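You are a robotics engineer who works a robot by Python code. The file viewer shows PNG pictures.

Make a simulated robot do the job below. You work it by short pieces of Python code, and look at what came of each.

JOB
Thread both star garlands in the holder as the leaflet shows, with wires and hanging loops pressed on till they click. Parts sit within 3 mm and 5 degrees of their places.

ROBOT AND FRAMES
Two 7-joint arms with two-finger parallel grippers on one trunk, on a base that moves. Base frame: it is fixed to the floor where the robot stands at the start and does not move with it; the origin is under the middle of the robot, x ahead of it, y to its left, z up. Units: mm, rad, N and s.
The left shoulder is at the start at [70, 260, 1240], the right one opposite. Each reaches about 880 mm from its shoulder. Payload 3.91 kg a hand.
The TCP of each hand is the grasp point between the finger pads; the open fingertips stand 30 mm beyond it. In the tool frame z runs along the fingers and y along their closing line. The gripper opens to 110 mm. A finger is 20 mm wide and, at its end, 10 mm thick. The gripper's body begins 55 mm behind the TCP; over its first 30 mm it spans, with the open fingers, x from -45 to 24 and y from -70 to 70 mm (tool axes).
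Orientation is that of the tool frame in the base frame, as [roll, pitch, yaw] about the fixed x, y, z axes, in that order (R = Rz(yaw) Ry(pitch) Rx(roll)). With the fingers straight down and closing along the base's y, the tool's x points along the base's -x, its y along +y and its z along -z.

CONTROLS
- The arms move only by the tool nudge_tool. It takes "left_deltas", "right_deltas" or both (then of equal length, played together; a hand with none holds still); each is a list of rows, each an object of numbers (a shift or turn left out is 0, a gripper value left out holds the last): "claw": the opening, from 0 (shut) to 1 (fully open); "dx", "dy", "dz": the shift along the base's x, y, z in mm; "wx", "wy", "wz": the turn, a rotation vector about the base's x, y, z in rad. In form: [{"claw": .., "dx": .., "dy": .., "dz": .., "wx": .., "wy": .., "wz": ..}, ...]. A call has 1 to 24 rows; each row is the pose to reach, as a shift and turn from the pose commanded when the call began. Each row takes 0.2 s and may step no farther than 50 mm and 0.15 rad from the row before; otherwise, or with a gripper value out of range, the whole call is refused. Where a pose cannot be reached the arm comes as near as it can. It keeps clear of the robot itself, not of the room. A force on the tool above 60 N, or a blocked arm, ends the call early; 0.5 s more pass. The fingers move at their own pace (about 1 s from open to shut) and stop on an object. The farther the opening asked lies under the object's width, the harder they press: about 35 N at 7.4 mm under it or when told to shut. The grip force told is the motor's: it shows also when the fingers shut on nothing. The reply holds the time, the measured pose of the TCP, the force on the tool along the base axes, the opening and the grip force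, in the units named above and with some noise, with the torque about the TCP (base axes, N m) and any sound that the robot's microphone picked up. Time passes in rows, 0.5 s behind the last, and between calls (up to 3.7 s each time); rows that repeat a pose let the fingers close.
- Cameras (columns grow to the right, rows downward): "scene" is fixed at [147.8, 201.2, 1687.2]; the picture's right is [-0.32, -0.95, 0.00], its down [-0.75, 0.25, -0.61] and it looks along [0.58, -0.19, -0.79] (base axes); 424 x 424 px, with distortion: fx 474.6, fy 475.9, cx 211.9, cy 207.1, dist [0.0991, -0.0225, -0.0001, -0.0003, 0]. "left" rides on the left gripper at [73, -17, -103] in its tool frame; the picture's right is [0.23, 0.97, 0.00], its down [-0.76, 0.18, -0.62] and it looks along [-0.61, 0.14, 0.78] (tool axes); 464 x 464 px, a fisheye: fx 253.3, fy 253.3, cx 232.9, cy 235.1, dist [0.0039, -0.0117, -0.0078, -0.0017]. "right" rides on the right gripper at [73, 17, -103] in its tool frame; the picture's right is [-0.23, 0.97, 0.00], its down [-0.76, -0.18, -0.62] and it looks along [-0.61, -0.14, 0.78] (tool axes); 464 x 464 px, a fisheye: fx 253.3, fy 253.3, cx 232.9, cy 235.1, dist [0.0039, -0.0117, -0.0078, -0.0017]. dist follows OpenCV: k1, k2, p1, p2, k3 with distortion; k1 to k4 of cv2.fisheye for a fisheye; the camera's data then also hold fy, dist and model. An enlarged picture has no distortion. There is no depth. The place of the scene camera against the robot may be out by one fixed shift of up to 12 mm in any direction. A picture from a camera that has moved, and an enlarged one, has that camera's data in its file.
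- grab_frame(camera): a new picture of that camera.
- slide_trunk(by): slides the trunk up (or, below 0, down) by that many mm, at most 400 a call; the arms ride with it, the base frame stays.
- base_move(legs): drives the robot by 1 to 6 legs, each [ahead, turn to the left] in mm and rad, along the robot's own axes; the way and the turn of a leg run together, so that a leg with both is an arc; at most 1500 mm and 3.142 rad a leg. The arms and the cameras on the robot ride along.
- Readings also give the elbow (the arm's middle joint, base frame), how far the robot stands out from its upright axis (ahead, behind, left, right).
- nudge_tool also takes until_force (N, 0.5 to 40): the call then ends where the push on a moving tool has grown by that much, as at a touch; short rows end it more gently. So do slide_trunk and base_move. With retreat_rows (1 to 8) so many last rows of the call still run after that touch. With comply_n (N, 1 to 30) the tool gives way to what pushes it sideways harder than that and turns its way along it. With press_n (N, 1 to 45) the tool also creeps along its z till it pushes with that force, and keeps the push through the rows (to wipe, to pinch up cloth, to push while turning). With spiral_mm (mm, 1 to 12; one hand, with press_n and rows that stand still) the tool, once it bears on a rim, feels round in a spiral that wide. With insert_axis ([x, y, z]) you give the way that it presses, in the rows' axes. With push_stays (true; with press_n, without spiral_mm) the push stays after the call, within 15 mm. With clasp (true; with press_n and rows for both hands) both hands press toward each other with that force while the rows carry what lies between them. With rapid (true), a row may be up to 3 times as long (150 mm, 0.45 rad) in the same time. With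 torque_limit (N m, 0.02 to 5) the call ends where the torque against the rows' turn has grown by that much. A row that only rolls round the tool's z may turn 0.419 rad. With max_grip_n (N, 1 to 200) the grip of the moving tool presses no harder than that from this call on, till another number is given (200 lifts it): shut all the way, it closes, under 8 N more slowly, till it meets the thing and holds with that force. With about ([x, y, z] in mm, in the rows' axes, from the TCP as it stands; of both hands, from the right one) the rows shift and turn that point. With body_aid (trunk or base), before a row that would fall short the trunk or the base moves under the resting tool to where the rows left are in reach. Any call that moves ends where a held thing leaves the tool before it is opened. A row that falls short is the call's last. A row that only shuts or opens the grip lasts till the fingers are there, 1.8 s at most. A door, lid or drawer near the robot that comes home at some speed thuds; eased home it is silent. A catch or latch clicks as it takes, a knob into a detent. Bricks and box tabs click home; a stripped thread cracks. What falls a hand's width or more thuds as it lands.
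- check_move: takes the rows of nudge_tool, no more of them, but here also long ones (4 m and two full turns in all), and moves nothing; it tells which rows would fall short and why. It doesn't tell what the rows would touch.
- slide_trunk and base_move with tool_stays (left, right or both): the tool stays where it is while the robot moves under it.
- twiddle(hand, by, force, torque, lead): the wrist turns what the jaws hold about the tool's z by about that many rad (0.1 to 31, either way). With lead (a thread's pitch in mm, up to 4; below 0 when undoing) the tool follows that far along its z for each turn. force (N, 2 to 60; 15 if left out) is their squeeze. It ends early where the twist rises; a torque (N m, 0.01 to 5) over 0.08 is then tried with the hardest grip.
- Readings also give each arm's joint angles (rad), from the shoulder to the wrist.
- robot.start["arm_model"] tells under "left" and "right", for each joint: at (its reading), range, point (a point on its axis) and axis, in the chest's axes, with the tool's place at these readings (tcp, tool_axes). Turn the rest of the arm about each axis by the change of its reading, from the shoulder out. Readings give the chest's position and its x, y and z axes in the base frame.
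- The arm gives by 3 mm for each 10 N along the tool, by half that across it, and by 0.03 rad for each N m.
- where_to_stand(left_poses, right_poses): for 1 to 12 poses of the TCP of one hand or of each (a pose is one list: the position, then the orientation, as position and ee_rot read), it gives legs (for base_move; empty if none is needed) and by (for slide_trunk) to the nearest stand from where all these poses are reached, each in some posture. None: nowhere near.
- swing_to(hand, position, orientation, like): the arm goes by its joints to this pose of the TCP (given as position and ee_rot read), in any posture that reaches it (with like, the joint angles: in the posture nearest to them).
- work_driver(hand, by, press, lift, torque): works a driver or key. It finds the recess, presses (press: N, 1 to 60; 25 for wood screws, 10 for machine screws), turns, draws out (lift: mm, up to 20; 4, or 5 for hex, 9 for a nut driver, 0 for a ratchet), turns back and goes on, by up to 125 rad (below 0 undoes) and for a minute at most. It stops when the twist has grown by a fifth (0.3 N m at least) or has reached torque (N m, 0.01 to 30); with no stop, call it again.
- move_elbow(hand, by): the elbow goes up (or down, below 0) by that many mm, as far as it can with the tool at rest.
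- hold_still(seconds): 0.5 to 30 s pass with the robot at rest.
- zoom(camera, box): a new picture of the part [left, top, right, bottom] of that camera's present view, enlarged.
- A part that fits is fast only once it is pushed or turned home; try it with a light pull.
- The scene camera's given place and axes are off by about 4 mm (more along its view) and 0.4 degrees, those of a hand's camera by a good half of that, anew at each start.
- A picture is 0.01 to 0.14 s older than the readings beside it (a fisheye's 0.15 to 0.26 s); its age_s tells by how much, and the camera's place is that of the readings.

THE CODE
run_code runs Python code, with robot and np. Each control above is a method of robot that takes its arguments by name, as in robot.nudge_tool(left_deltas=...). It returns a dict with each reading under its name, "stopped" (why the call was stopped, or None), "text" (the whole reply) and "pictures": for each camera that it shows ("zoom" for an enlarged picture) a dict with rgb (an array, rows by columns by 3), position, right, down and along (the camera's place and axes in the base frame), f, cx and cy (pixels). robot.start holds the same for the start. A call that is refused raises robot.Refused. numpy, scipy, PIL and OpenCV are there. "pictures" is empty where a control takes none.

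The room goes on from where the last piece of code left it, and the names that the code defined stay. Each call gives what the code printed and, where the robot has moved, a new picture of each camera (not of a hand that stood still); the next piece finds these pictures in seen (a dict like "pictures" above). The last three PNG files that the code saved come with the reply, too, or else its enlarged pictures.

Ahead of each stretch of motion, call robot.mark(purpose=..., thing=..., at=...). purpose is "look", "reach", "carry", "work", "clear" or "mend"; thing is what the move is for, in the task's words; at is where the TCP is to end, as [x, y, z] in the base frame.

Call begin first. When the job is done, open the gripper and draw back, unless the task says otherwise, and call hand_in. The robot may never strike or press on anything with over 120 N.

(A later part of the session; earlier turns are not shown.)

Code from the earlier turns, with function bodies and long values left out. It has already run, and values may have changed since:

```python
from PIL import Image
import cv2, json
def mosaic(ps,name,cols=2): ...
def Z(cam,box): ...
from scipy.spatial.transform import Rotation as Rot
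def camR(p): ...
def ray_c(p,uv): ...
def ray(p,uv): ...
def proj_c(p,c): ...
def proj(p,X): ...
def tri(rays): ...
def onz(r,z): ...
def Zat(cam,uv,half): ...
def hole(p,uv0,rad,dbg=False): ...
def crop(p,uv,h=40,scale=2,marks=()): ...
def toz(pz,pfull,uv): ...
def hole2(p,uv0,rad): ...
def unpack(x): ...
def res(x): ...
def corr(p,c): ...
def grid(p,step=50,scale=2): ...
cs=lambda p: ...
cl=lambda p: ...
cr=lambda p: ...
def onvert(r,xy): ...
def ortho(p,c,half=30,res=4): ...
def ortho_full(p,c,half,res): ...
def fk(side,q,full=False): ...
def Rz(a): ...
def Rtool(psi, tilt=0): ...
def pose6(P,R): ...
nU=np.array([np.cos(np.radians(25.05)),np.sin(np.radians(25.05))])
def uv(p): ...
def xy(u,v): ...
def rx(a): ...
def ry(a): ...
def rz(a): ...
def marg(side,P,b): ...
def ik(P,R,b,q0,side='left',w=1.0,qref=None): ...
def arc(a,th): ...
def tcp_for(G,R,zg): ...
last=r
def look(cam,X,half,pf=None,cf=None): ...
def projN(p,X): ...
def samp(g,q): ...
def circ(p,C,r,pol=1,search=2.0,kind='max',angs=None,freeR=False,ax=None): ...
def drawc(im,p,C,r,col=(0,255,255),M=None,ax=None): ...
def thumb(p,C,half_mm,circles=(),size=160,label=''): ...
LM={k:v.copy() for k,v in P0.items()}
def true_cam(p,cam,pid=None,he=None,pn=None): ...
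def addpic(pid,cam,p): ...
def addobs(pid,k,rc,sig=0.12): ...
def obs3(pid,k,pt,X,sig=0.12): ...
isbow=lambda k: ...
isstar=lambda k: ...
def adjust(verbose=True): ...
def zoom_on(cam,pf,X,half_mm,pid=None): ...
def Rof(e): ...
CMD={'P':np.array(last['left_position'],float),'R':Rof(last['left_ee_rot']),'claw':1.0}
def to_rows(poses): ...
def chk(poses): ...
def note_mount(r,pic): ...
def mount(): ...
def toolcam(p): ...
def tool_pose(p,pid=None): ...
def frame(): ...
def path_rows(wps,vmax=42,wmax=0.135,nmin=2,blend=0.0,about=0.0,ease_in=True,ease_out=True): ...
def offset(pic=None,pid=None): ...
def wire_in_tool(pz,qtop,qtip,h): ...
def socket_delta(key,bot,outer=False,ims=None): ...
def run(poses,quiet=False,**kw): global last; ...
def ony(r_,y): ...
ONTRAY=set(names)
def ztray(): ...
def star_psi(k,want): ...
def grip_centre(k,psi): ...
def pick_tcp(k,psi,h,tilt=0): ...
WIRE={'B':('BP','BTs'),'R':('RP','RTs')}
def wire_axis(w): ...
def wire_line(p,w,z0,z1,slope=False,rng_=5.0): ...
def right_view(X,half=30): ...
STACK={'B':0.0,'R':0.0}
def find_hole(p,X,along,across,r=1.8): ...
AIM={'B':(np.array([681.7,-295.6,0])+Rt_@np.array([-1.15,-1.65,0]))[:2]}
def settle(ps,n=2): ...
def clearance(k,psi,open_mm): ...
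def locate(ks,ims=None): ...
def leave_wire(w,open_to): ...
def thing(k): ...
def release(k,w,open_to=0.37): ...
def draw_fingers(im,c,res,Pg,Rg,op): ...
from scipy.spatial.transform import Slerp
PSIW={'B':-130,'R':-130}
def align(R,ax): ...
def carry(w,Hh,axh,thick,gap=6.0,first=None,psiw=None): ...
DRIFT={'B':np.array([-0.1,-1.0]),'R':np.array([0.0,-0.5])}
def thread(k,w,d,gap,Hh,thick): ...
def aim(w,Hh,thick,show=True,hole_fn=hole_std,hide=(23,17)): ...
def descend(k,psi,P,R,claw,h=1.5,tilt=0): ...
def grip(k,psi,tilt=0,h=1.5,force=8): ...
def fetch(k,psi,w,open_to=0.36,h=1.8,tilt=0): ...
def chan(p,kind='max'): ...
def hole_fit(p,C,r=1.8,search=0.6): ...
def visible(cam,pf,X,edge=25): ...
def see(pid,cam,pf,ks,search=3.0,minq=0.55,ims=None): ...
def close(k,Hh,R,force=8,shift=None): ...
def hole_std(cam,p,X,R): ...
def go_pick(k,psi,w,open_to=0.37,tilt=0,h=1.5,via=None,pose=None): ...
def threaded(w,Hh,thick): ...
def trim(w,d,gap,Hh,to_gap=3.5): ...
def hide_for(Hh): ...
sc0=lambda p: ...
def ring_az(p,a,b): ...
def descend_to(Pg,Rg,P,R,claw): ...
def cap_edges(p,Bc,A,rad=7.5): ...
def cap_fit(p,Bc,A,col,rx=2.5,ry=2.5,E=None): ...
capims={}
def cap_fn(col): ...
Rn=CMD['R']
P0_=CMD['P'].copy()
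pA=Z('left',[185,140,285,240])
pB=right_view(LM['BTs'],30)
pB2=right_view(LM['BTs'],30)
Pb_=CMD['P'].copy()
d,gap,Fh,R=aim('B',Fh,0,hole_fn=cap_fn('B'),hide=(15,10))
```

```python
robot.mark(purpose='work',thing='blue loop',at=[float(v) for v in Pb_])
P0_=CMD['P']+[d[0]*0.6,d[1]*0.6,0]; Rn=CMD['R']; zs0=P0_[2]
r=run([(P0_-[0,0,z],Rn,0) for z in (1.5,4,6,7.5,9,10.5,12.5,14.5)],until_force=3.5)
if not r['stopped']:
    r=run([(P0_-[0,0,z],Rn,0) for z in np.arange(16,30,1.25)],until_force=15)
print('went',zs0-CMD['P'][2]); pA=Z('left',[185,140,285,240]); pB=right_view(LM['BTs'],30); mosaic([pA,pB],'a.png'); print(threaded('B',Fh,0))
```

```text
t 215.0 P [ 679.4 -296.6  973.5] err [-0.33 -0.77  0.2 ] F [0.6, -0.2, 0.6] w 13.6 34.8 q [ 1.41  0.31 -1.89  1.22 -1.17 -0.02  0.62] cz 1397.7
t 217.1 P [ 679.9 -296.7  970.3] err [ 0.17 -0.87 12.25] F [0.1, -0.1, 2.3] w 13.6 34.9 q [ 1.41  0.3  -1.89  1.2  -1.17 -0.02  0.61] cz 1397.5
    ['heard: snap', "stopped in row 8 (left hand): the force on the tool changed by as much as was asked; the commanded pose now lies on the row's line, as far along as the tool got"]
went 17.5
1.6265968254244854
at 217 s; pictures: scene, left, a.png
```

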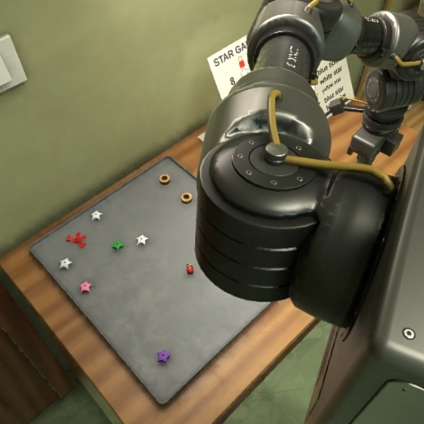

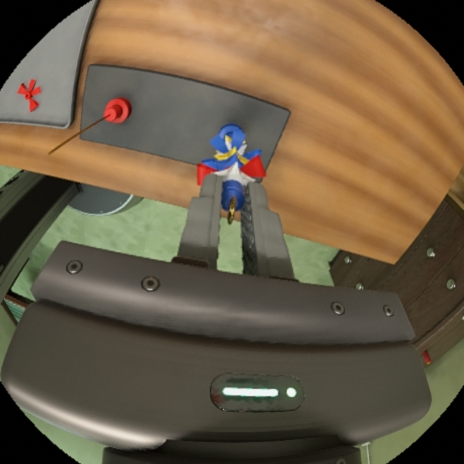

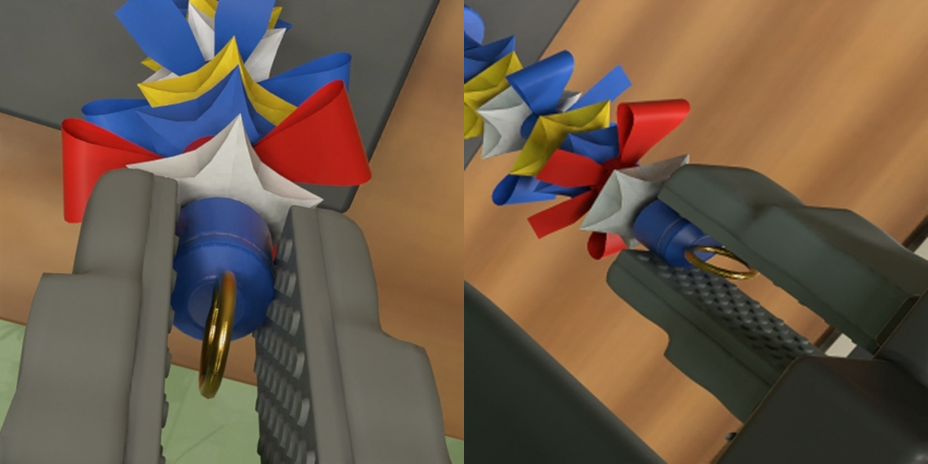

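```python
Pb_=CMD['P'].copy()
r=run([(Pb_+[0,0,z],Rn,0) for z in (0.5,1.0,1.4,1.8,2.1,2.4,2.4,2.4)],until_force=1.8)
pA2=Z('left',[185,140,285,240]); pB2=right_view(LM['BTs'],30); mosaic([pA,pA2,pB,pB2],'a.png')
```

```text
t 218.0 P [ 679.6 -296.7  970.3] err [-0.13 -0.87 -2.4 ] F [-0.1, 0.3, 1.0] w 13.6 35.0 q [ 1.41  0.3  -1.89  1.2  -1.17 -0.02  0.61] cz 1397.6
    ["stopped in row 1 (left hand): the force on the tool changed by as much as was asked; the commanded pose now lies on the row's line, as far along as the tool got"]
at 218 s; pictures: scene, a.png
```

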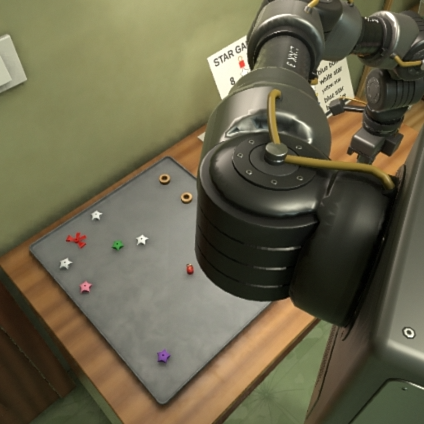

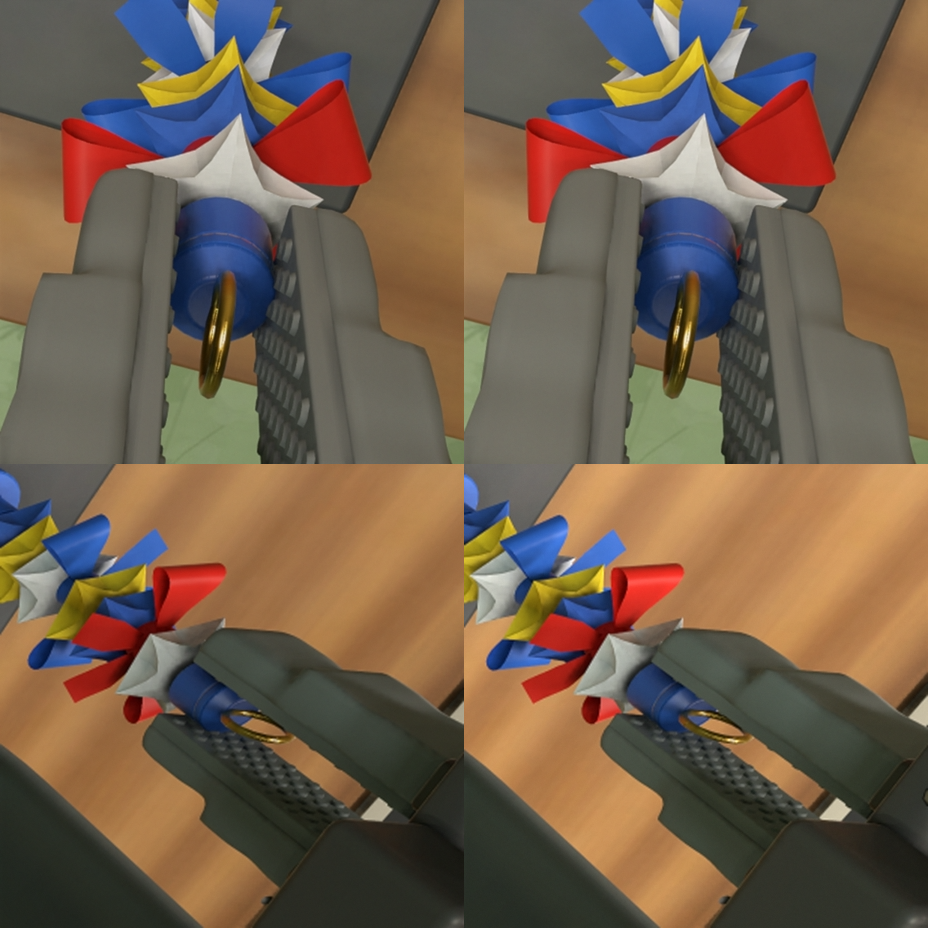

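```python
Pb_=CMD['P'].copy()
r=run([(Pb_+[0,0,z],Rn,0) for z in (0.6,1.2,1.7,2.0,2.0,2.0,2.0)])
pA3=Z('left',[185,140,285,240]); mosaic([pA2,pA3],'a.png')
g=lambda p:cv2.cvtColor(p['rgb'],cv2.COLOR_RGB2GRAY).astype(np.float32)[20:170,130:380]
print(cv2.phaseCorrelate(g(pA2),g(pA3)))
```

```text
t 219.4 P [ 678.6 -296.1  972.4] err [-1.13 -0.27  0.1 ] F [1.5, -0.3, -0.4] w 13.6 35.1 q [ 1.41  0.31 -1.89  1.22 -1.17 -0.02  0.62] cz 1397.7
    ['heard: pop']
((3.1230093719909036, -4.859939125596142), 0.6130253410593669)
at 219 s; pictures: scene, a.png
```

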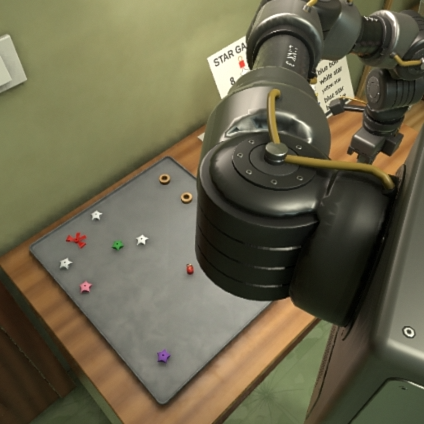

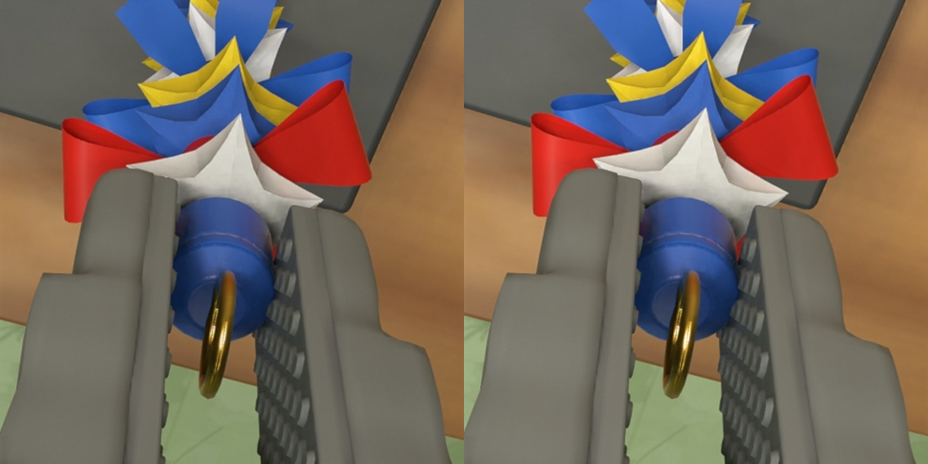

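```python
robot.mark(purpose='mend',thing='blue loop',at=[float(v) for v in Pb_])
r=run([(Pb_+[0,0,z],Rn,0) for z in (4.5,9,14,18,19.5,18,17,17,17)],until_force=6)
d,gap,Fh,R=aim('B',Fh,0,hole_fn=cap_fn('B'),hide=(15,10))
if np.linalg.norm(d)<2:
    robot.mark(purpose='work',thing='blue loop',at=[float(v) for v in Pb_])
    P0_=CMD['P']+[d[0]*0.6,d[1]*0.6,0]; zs0=P0_[2]
    r=run([(P0_-[0,0,z],Rn,0) for z in (1.5,4,6,7.5,9,10.5,12.5,14.5)],until_force=3.5)
    if not r['stopped']:
        r=run([(P0_-[0,0,z],Rn,0) for z in np.arange(16,33,1.3)],until_force=20)
    print('went',zs0-CMD['P'][2]); pA=Z('left',[185,140,285,240]); pB=right_view(LM['BTs'],30); mosaic([pA,pB],'a.png'); print(threaded('B',Fh,0))
```

```text
t 221.4 P [ 679.2 -296.6  987.4] err [-0.53 -0.77  0.1 ] F [0.3, 1.1, 0.2] w 13.6 34.7 q [ 1.44  0.32 -1.87  1.24 -1.2  -0.02  0.63] cz 1397.7
aim [ 0.26 -0.43] gap 8.1 Hh [-0.31 -0.57 33.3 ] ['left wire 0.32 off -1.1 slope 0.000 len 3 hole 0.14', 'right wire 0.85 off -0.5 slope 0.000 len 5 hole 0.10']
t 223.6 P [ 678.7 -297.6  973.4] err [-1.19 -1.51  0.6 ] F [0.2, -0.8, -0.2] w 13.6 34.5 q [ 1.41  0.31 -1.88  1.21 -1.18 -0.02  0.61] cz 1397.7
t 226.3 P [ 678.9 -297.   971.1] err [-0.99 -0.91 16.7 ] F [0.3, 0.8, 1.1] w 13.6 35.0 q [ 1.4   0.3  -1.88  1.19 -1.17 -0.02  0.6 ] cz 1398.5
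    ['heard: snap', "stopped in row 11 (left hand): the force on the tool changed by as much as was asked; the commanded pose now lies on the row's line, as far along as the tool got"]
went 16.199999999999932
2.4312906542007795
at 226 s; pictures: scene, aim.png, a.png
```

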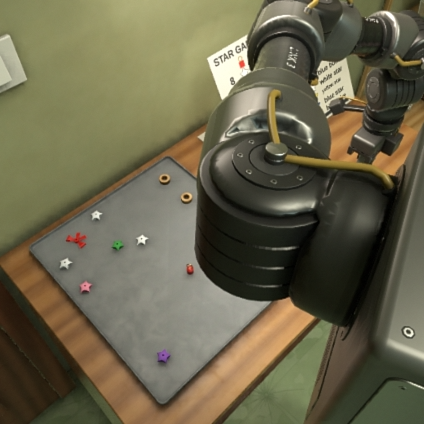

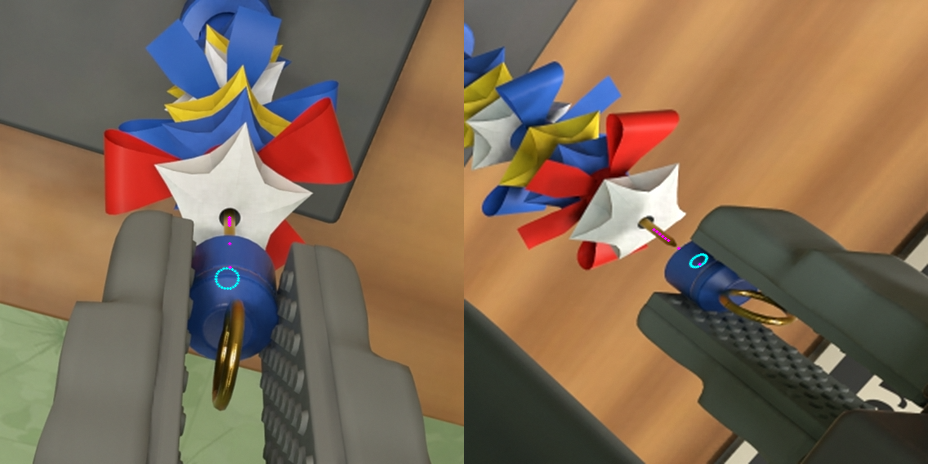

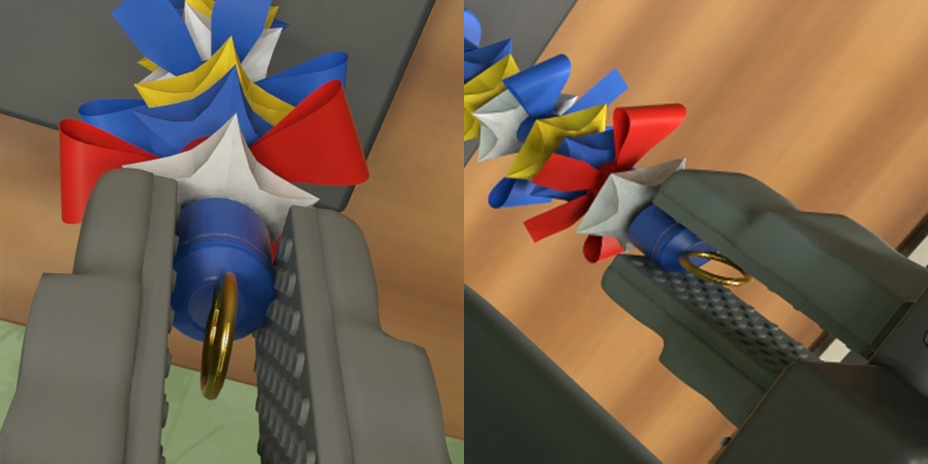

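```python
Pb_=CMD['P'].copy()
r=run([(Pb_+[0,0,z],Rn,0) for z in (0.4,0.9,0.9,0.9,0.9)])
pA3=Z('left',[185,140,285,240]); print(cv2.phaseCorrelate(g(pA),g(pA3))); mosaic([pA,pA3],'a.png')
```

```text
t 227.3 P [ 678.5 -296.5  971.1] err [-1.39 -0.41 -0.9 ] F [0.4, 0.0, 0.0] w 13.6 35.1 q [ 1.4   0.31 -1.88  1.21 -1.17 -0.03  0.61] cz 1398.8
((1.212736082285872, 0.11991282555214866), 0.9762714719136556)
at 227 s; pictures: scene, a.png
```

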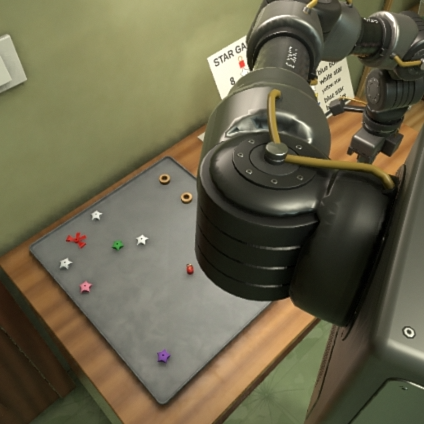

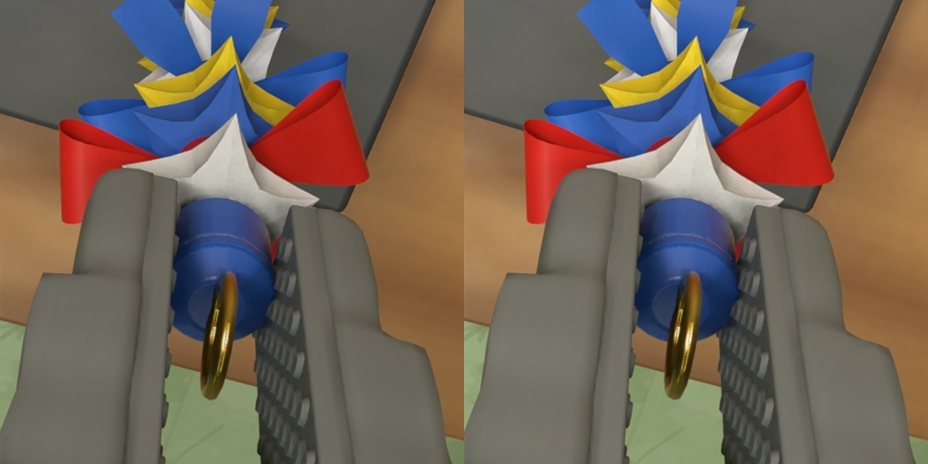

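```python
r=run([(Pb_+[0,0,z],Rn,0) for z in (1.2,1.45,1.45,1.45,1.45)])
pA4=Z('left',[185,140,285,240]); print(cv2.phaseCorrelate(g(pA3),g(pA4))); mosaic([pA3,pA4],'a.png')
```

```text
t 228.4 P [ 681.7 -297.8  971.1] err [ 1.81 -1.71 -1.45] F [0.3, -1.3, -2.2] w 13.6 34.8 q [ 1.4   0.31 -1.88  1.21 -1.17 -0.03  0.6 ] cz 1398.8
((0.4365878772977254, 0.274203546138736), 1.0345189728546142)
at 228 s; pictures: scene, a.png
```

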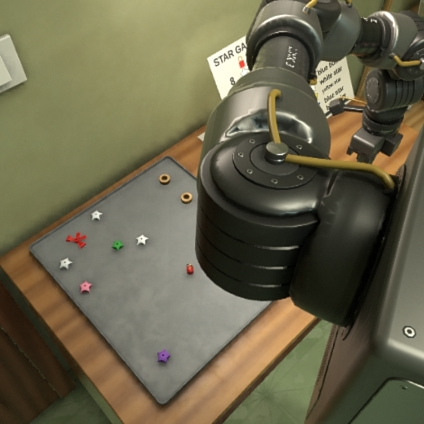

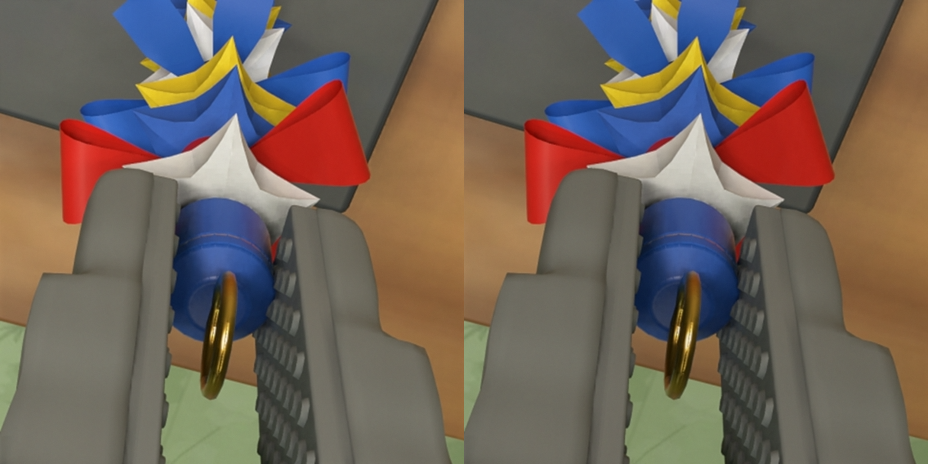

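```python
robot.mark(purpose='clear',thing='blue loop',at=[float(v) for v in CMD['P']+[0,0,45]])
r=run([(Pb_+[0,0,0.8],Rn,0.0)]*0+[(CMD['P'],Rn,0.32)])
pB=right_view(LM['BP']+[0,0,55],80)
CUR='R'; PSIW['R']=-118; AIM['R']=LM['RTs'][:2]+(AIM['B']-LM['BTs'][:2]); DRIFT['R']=np.array([-0.2,-0.2])
k='W6'; psi=star_psi(k,10); tilt=-8; Pg,Rg=pick_tcp(k,psi,0.9,tilt); print(psi,Pg,uv(Pg))
for nm,q in (('body corner',(-45,58,-55)),('body corner',(-45,-58,-55)),('wrist',(-55,0,-190)),('finger',(-10,32,30)),('finger',(-10,-32,30))): print(nm,uv(Pg+Rg@np.array(q))[0])
robot.mark(purpose='reach',thing='white star',at=[float(v) for v in Pg])
Pa=CMD['P'].copy(); sl=Slerp([0,1],Rot.from_matrix(np.array([Rn,Rg])))
wps=[(Pa+[0,0,42],Rn,0.32,25),(Pa+[5,25,55],Rn,0.34),(np.array([*xy(600,-390),1020]),sl(0.38).as_matrix(),0.35),(np.array([*xy(790,-180),950]),sl(0.9).as_matrix(),0.35),(Pg-Rg[:,2]*58-[*(nU*14),0],Rg,0.35,30),(Pg-Rg[:,2]*30,Rg,0.35,20),(Pg-Rg[:,2]*15,Rg,0.35,12)]
ps=settle(path_rows(wps,blend=0.7,wmax=0.145),1); print(len(ps))
print(robot.check_move(left_deltas=to_rows(ps[1::2]+ps[-1:]))['text'])
Image.fromarray(grid(pB)).save('a.png')
```

```text
t 229.2 P [ 678.  -296.4  971.6] err [-1.89 -0.31 -0.95] F [-0.9, -0.3, -0.4] w 35.7 0.2 q [ 1.41  0.31 -1.88  1.21 -1.17 -0.03  0.61] cz 1398.8
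4.711670697807591 [843.32 255.46 837.2 ] [ 872.16 -125.64]
body corner 926.921402899602
body corner 886.6040953841897
wrist 898.4310248921615
finger 896.4783745751213
finger 874.2343428424799
29
every row is in reach
at 229 s; pictures: scene, left, a.png
```

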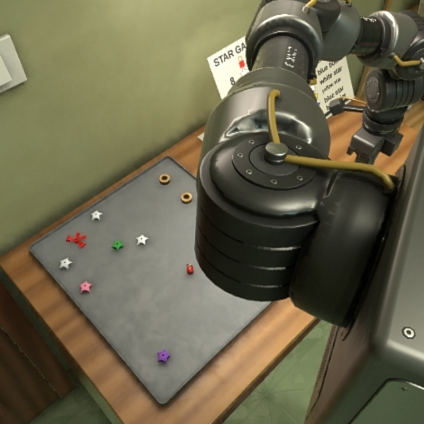

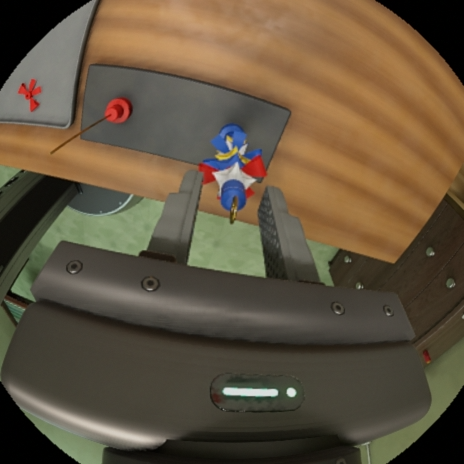

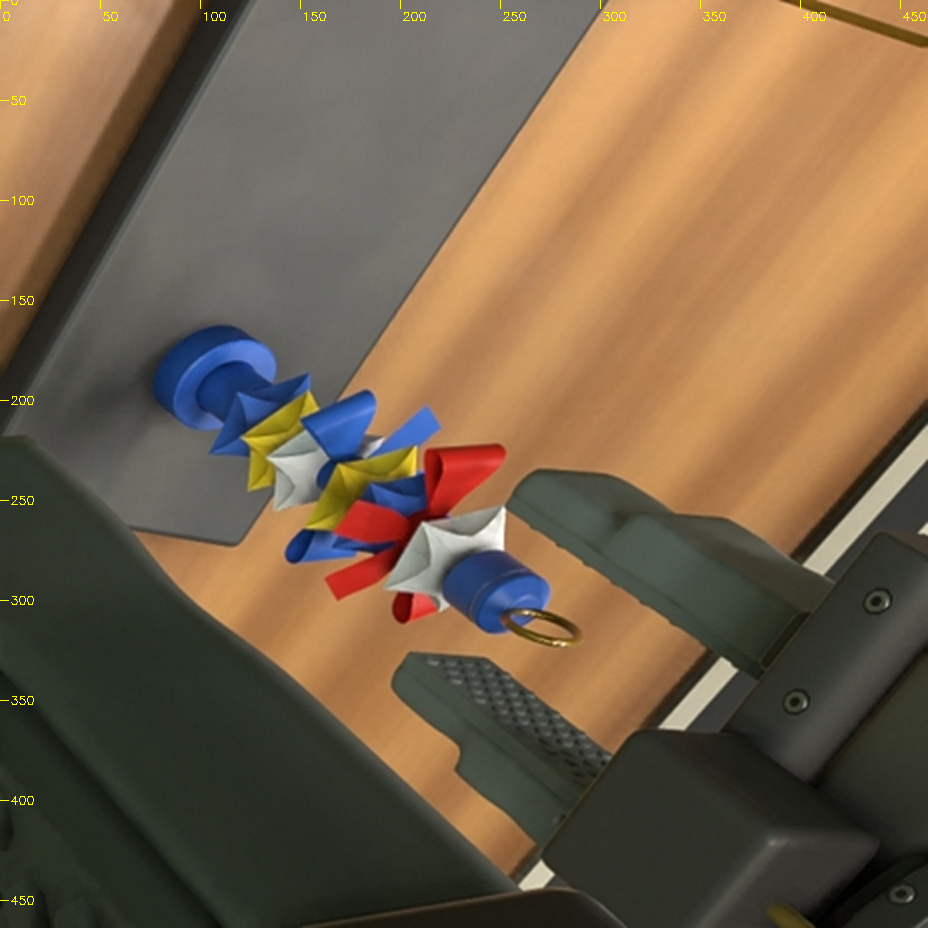

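```python
r=run(path_rows([(Pa+[0,0,46],Rn,0.32,25)],ease_out=False),quiet=True)
ps=settle(path_rows(wps[1:],blend=0.7,wmax=0.148,vmax=46),1); print(len(ps))
r=run(ps) if len(ps)<=24 else run(ps[:2],quiet=True) and run(ps[2:])
ims=[]; P,R,pf,pid=locate(sorted(ONTRAY),ims); print(Pg-P,uv(np.array(last['left_elbow'])))
pz=Z('left',[150,110,330,290]); Image.fromarray(pz['rgb']).save('a.png')
```

```text
27
t 236.8 P [840.1 256.1 850.4] err [-1.14  0.82 -1.65] F [-0.5, 0.2, -0.2] w 38.2 0.0 q [ 0.88  1.25 -1.87  1.1  -0.52  0.08  2.38] cz 1397.8
t 237.1 P [840.2 256.1 850.6] err [-1.04  0.82 -1.45] F [0.2, -0.5, -0.4] w 38.2 0.1 q [ 0.88  1.25 -1.87  1.1  -0.52  0.08  2.38] cz 1397.8
left32 {'G': 0.05, 'RB3': 0.03, 'W5': 0.06, 'W6': 0.02} noise [0.31 0.71 0.25 0.9  0.4  0.28]
[  2.29  -2.1  -13.39] [717.83 -21.23]
at 237 s; pictures: scene, left, a.png
```

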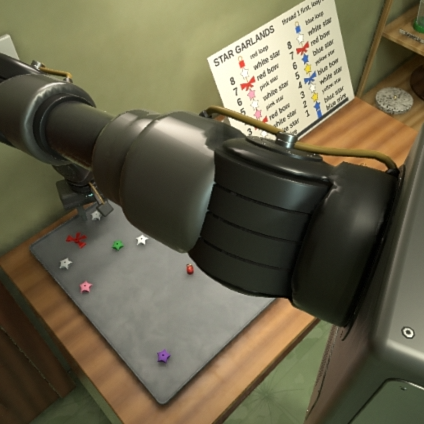

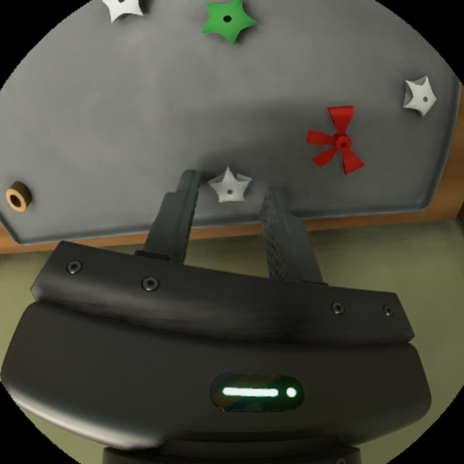

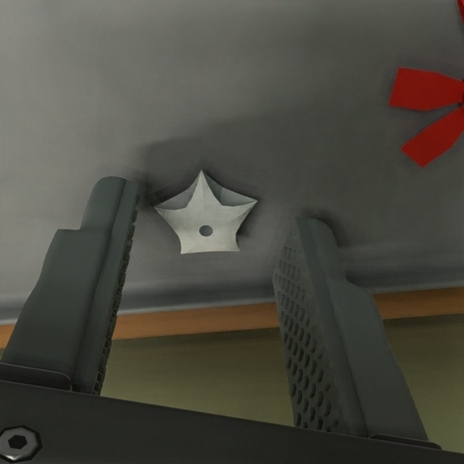

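```python
r=descend(k,psi,P,R,0.35,h=0.9,tilt=tilt)
if not r['stopped']:
    P,R,pf,pid=locate(sorted(ONTRAY)); left=R.T@(Pg-P); Hh=R.T@(LM[k]-P); print('left over',left,Hh)
    if abs(left[0]-0.4)<1.3 and left[2]<0.9: Hh,axh=close(k,Hh,R)
```

```text
t 238.7 P [843.  252.  837.6] err [-0.53 -1.19 -1.07] F [-0.4, 0.2, 0.0] w 38.2 0.2 q [ 0.85  1.21 -1.86  1.05 -0.49  0.09  2.4 ] cz 1397.8
left33 {'G': 0.04, 'RB3': 0.04, 'W6': 0.02} noise [-0.23  1.2  -0.86 -0.07 -0.   -0.02]
left over [ 0.44  1.76 -0.21] [-0.9   3.15 20.2 ]
t 240.1 P [842.7 252.3 837.1] err [-0.83 -0.89 -1.57] F [-0.2, -0.5, -0.6] w 25.6 7.5 q [ 0.85  1.21 -1.86  1.05 -0.49  0.1   2.39] cz 1397.8
in hand [-0.92  0.7  20.2 ] 1.0
at 240 s; pictures: scene, left, grip.png
```

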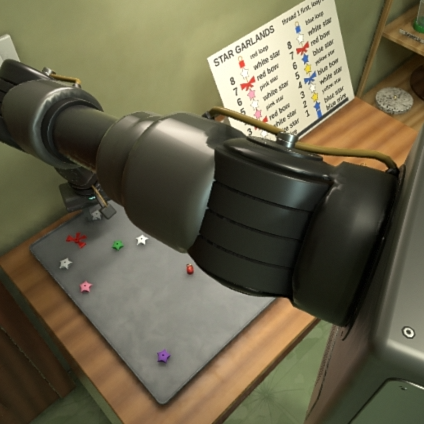

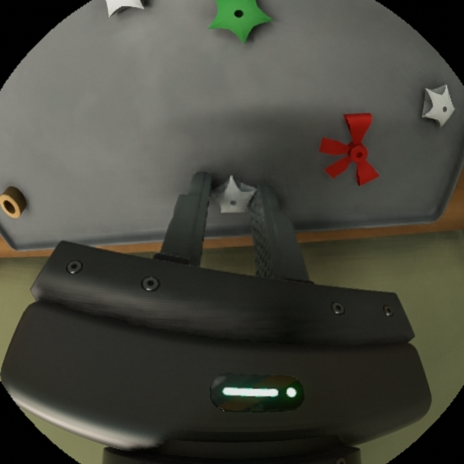

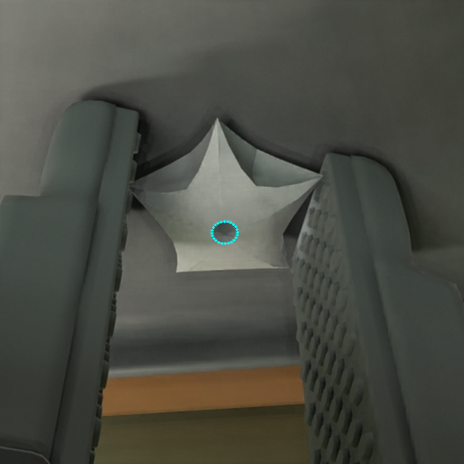

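```python
def carry(w,Hh,axh,thick,gap=6.0,first=None,psiw=None):
    Rt=align(Rtool(PSIW[w] if psiw is None else psiw),axh); tip=LM[WIRE[w][1]]
    Pt=np.array([*AIM[w],tip[2]+gap+thick])-Rt@Hh; Pa=CMD['P'].copy(); Ra=CMD['R']
    zc=Pt[2]+19; dv=Pt-Pa; dist=np.linalg.norm(dv[:2]); e=dv/dist; e[2]=0
    sl=Slerp([0,1],Rot.from_matrix(np.array([Ra,Rt])))
    wps=[(Pa-Ra[:,2]*20,Ra,0,18)]
    s1=max(min(np.dot(LM['RTs']-Pa,e)-55,dist-55),30); Pm=Pa+e*s1; Pm[2]=zc
    Pq=Pa+e*s1*0.25; Pq[2]=Pa[2]+0.52*(zc-Pa[2]); wps+=[(Pq,sl(0.2*s1/dist).as_matrix(),0)]
    wps+=[(Pm,sl(min(1,s1/dist*1.1)).as_matrix(),0),(np.array([*(Pt-e*3)[:2],zc]),Rt,0),(Pt+[0,0,9],Rt,0,16),(Pt,Rt,0,8)]
    ps=settle(path_rows(wps,blend=0.6,wmax=0.146,vmax=44),2); t=robot.check_move(left_deltas=to_rows(ps if len(ps)<=24 else ps[1::2]))['text']
    if 'every row is in reach' not in t: print(len(ps),t); return None
    if len(ps)>24:
        run(path_rows(wps[:1],ease_out=False),quiet=True); ps=settle(path_rows(wps[1:],blend=0.6,wmax=0.146,vmax=44),2)
    return run(ps)
r=carry('R',Hh,axh,12)
if r: d,gap,Hh,R=aim('R',Hh,12,hide=(20,17))
```

```text
t 245.0 P [ 629.7 -184.2  984.3] err [-0.48 -1.66 -0.15] F [-0.5, 0.7, -0.5] w 25.6 7.9 q [ 1.39  0.69 -1.85  1.84 -1.09 -0.21  1.34] cz 1396.7
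aim [-0.08  0.4 ] gap 6.4 Hh [-0.91  0.72 20.2 ] ['left wire 0.86 off -1.5 slope 0.004 len 45 hole 1.00', 'right wire 0.88 off -0.0 slope 0.000 len 45 hole 1.00']
at 245 s; pictures: scene, left, aim.png
```

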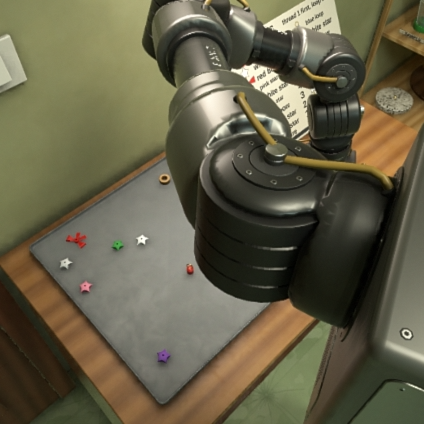

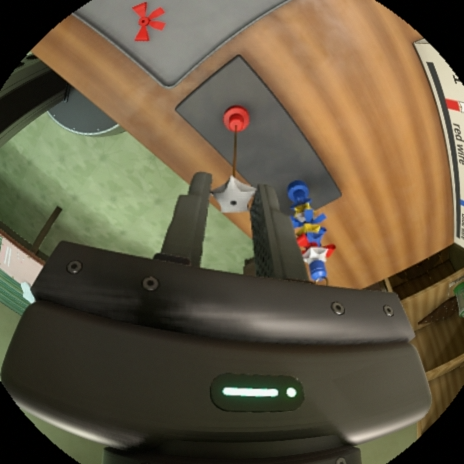

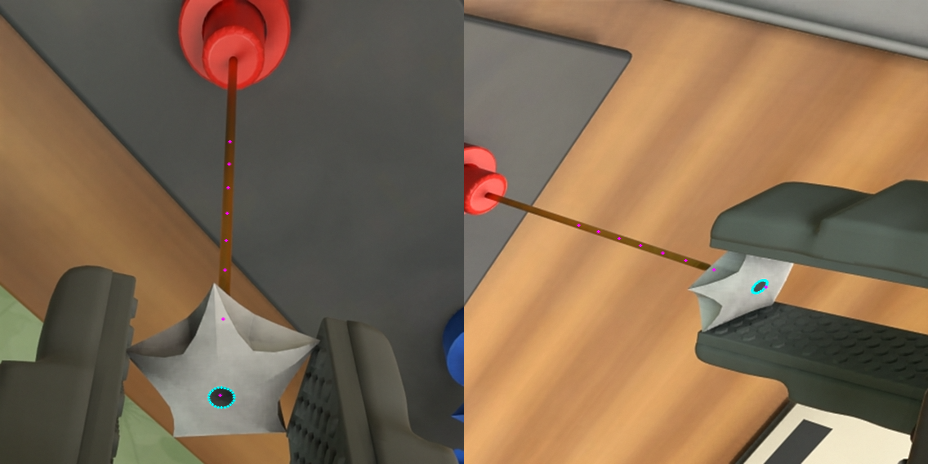

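```python
def thread(k,w,d,gap,Hh,thick,uf=3.2):
    a,b,ax=wire_axis(w); AIM[w]=0.4*AIM[w]+0.6*((CMD['P']+CMD['R']@Hh)[:2]+d)
    D=min(gap+thick+Hh[2]+47.5, gap+(b[2]-a[2])-STACK[w]-2.5)
    P0_=CMD['P']+[d[0],d[1],0]; Rn=CMD['R']
    robot.mark(purpose='work',thing=thing(k),at=[float(v) for v in P0_-[0,0,D]])
    zs=[1.4]
    while zs[-1]<gap+2.5: zs.append(zs[-1]+2.0)
    for st in (3,4):
        if zs[-1]+st<D-4: zs.append(zs[-1]+st)
    n=max(int(np.ceil((D-1.5-zs[-1])/7.5)),1); zs+=list(np.linspace(zs[-1],D-1.5,n+1)[1:])+[D]
    r=run([(P0_+[*(DRIFT[w]*max(z-gap,0)/75),-z],Rn,0) for z in zs],until_force=uf)
    pA=Z('left',[165,130,305,300]); pB=right_view(a+[0,0,50],65); mosaic([pA,pB],'down.png')
    print('above seat %.1f'%threaded(w,Hh,thick))
    return r
r=thread('W6','R',d*0.8,gap,Hh,12)
```

```text
t 249.7 P [ 628.1 -184.3  896.7] err [-1.8  -1.87 -1.67] F [-1.0, 0.7, 1.1] w 25.6 6.7 q [ 1.21  0.63 -1.87  1.63 -0.93 -0.27  1.17] cz 1396.7
above seat 18.9
at 250 s; pictures: scene, left, down.png
```

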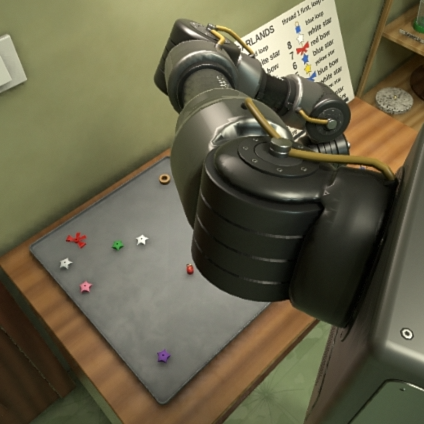

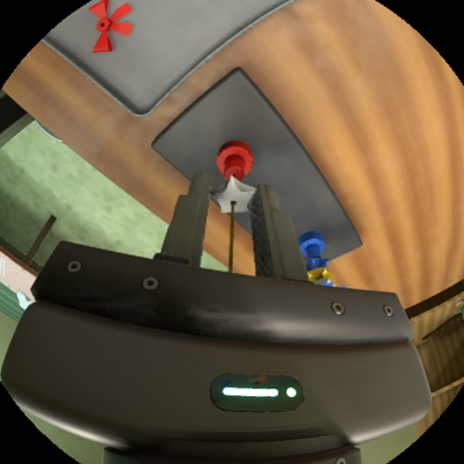

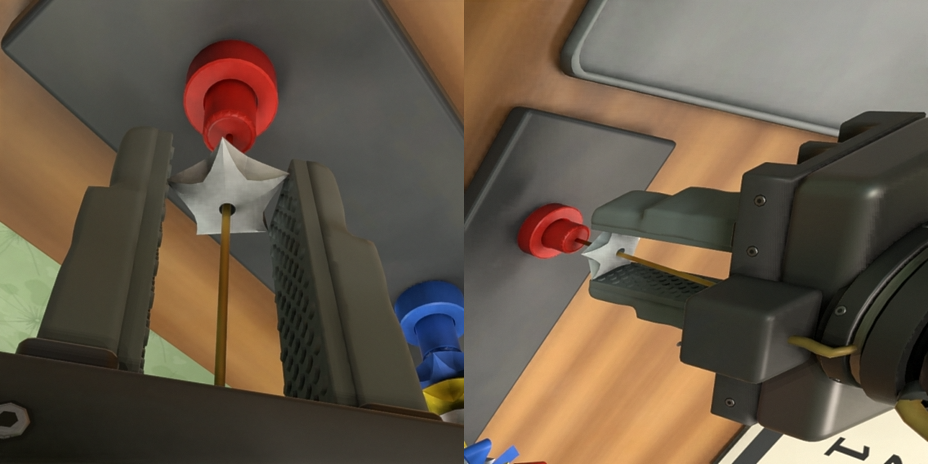

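```python
release('W6','R'); k='W5'; psi=star_psi(k,-80); Hh,axh=fetch(k,psi,'R',h=1.6)
if Hh is not None and abs(last['left_grip_width']-25.7)<0.8:
    r=carry('R',Hh,axh,12)
    if r: d,gap,Hh,R=aim('R',Hh,12,hide=hide_for(Hh))
```

```text
t 250.5 P [ 628.2 -184.4  896.5] err [-1.7  -1.97 -1.87] F [0.8, 0.3, 0.4] w 40.4 0.2 q [ 1.21  0.63 -1.87  1.63 -0.93 -0.27  1.17] cz 1396.7
W5 psi -80.3 clear [(8.0, 'RB3'), (24.7, 'P2')]
t 255.2 P [739.3 339.8 849.9] err [-1.38 -0.37 -1.8 ] F [0.6, -0.2, -0.6] w 40.6 0.0 q [ 0.88  1.4  -2.14  1.29 -0.32  0.15  0.95] cz 1399.9
left34 {'P2': 0.05, 'W5': 0.04} noise [ 1.02 -0.16  0.45 -0.41  0.01  1.12]
t 257.3 P [741.2 341.8 836.8] err [-0.31  1.17 -2.19] F [1.0, 0.1, 0.4] w 40.6 0.1 q [ 0.83  1.36 -2.14  1.23 -0.27  0.18  0.97] cz 1399.9
left35 {'P2': 0.03, 'W5': 0.03} noise [ 0.67  0.79 -1.02  0.46 -0.07  0.73]
left over (tool) [-1.42 -2.    0.21] hole [-1.39 -0.55 19.65]
t 258.1 P [739.6 336.7 838. ] err [-0.17 -2.2  -0.79] F [-0.5, 0.0, 0.1] w 40.7 0.1 q [ 0.83  1.36 -2.14  1.25 -0.28  0.17  0.97] cz 1399.9
left36 {'P2': 0.01, 'W5': 0.01} noise [ 1.11  0.71 -0.45  0.49 -0.51  0.08]
left over (tool) [1.24 0.96 0.56] hole [ 1.25  2.44 20.  ]
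t 259.5 P [739.4 337.1 838.4] err [-0.37 -1.8  -0.39] F [0.4, 0.4, 0.2] w 25.3 7.7 q [ 0.83  1.36 -2.14  1.25 -0.28  0.17  0.97] cz 1399.9
in hand [ 1.2   1.67 20.  ] 0.98
t 263.6 P [ 627.2 -186.2  984. ] err [ 0.14  0.09 -0.58] F [-0.1, 0.0, -0.5] w 25.2 8.1 q [ 1.4   0.58 -1.86  1.79 -1.23 -0.22  1.44] cz 1397.0
aim [ 0.09 -1.46] gap 4.3 Hh [ 1.19  1.7  20.  ] ['left wire 0.70 off -1.4 slope 0.000 len 45 hole 1.00', 'right wire 0.87 off -0.2 slope 0.000 len 45 hole 0.89']
at 264 s; pictures: scene, left, a.png, grip.png, aim.png
```

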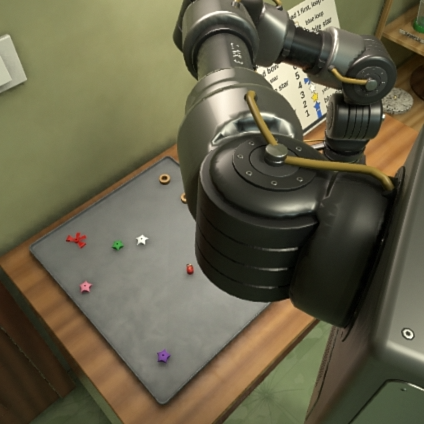

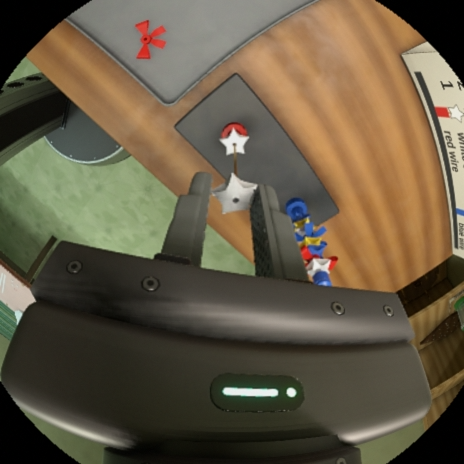

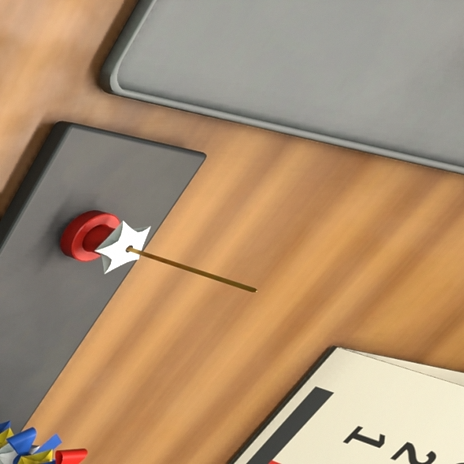

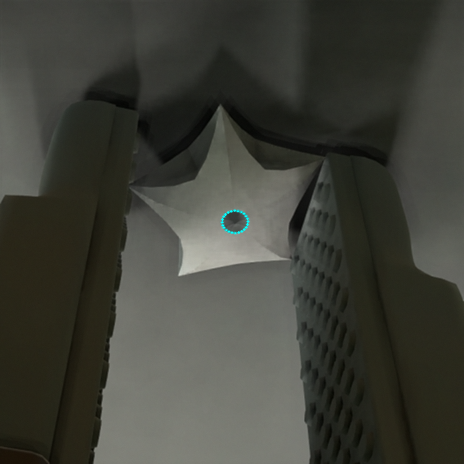

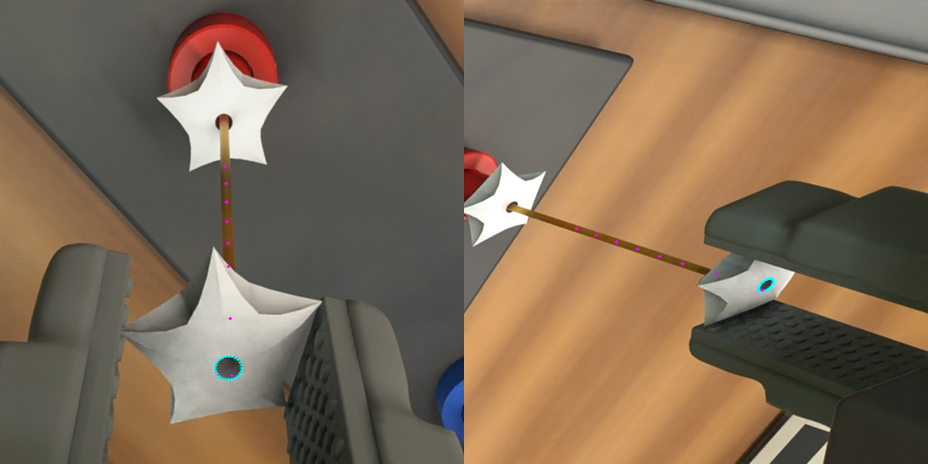

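```python
def grip(k,psi,tilt=0,h=1.5,force=8):
    P,R,pf,pid=locate(sorted(ONTRAY)); Pg,Rg=pick_tcp(k,psi,h,tilt); left=R.T@(Pg-P); Hh=R.T@(LM[k]-P); print('left over (tool)',left,'hole',Hh)
    lx=left[0]-0.1; sh=np.zeros(3)
    if abs(lx)>(1.1 if isstar(k) else 2.5): sh[0]=lx*0.5
    if left[2]>(1.6 if isstar(k) else 0.7): sh[2]=left[2]*0.8
    if abs(left[1])>3.5 or abs(lx)>3.5 or left[2]>3.5: print('CHECK'); return None,None
    return close(k,Hh-[0,0,sh[2]],R,force,shift=R@sh if sh.any() else None)
r=thread('W5','R',d*0.68,gap,Hh,12)
```

```text
t 266.4 P [ 625.8 -188.7  951.9] err [-1.11 -1.21 51.1 ] F [2.6, 0.3, 0.0] w 25.2 8.1 q [ 1.34  0.56 -1.87  1.72 -1.18 -0.26  1.39] cz 1397.0
    ["stopped in row 10 (left hand): the force on the tool changed by as much as was asked; the commanded pose now lies on the row's line, as far along as the tool got"]
above seat 61.6
at 266 s; pictures: scene, left, down.png
```

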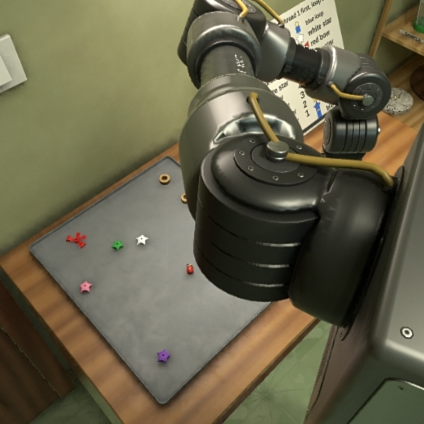

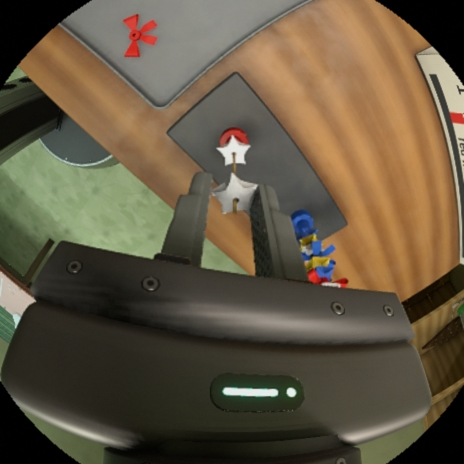

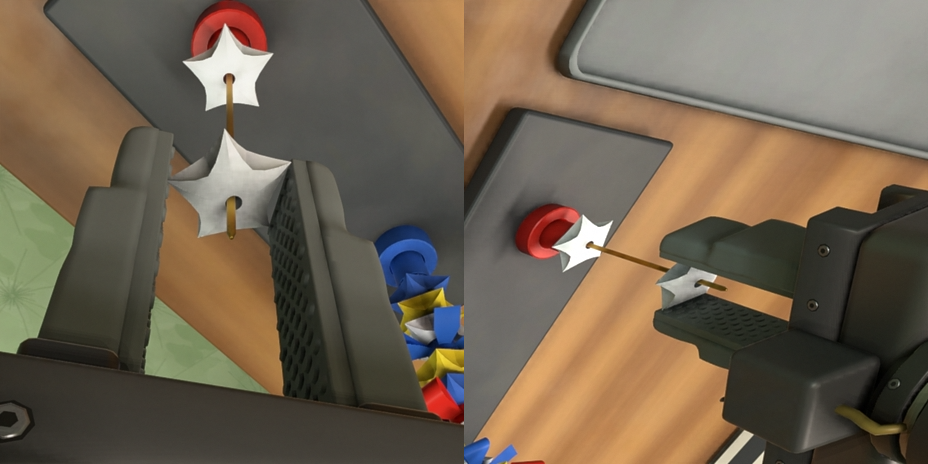

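```python
Pa=CMD['P'].copy(); Rn=CMD['R']
r=run([(Pa-[0,0,z],Rn,0) for z in (2,4,4,4,4)])
pA=Z('left',[200,165,270,235]); pB=right_view(LM['RTs']-[0,0,15],25); mosaic([pA,pB],'a.png')
```

```text
t 267.4 P [ 626.9 -187.2  949.4] err [-0.15  0.16  1.51] F [0.9, -0.5, 0.1] w 25.2 8.1 q [ 1.33  0.56 -1.87  1.71 -1.17 -0.26  1.38] cz 1397.0
at 267 s; pictures: scene, a.png
```

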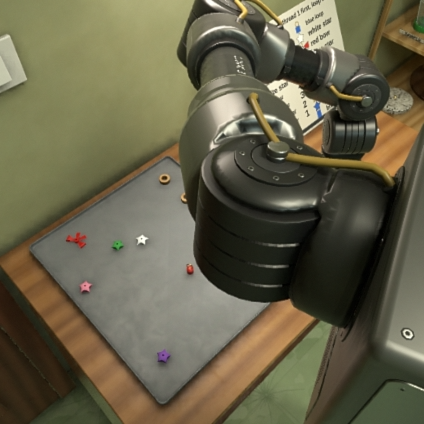

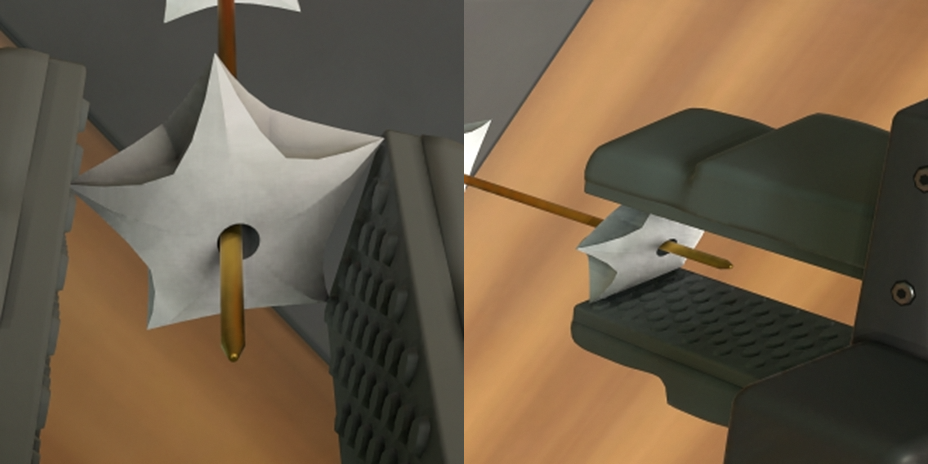

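```python
Pa=CMD['P'].copy()
r=run([(Pa+[0.3*min(z/10,1),0,-z],Rn,0) for z in (3,9,16,23,30,37,43,46,47)],until_force=3.5)
pA=Z('left',[165,130,305,300]); pB=right_view(LM['RP']+[0,0,40],55); mosaic([pA,pB],'down.png'); print(threaded('R',Hh,12))
```

```text
t 270.1 P [ 626.5 -188.6  900.4] err [-0.85 -1.24 -0.49] F [-0.4, 0.4, 0.1] w 25.2 7.8 q [ 1.24  0.53 -1.89  1.59 -1.09 -0.29  1.28] cz 1397.0
10.843529944088573
at 270 s; pictures: scene, left, down.png
```

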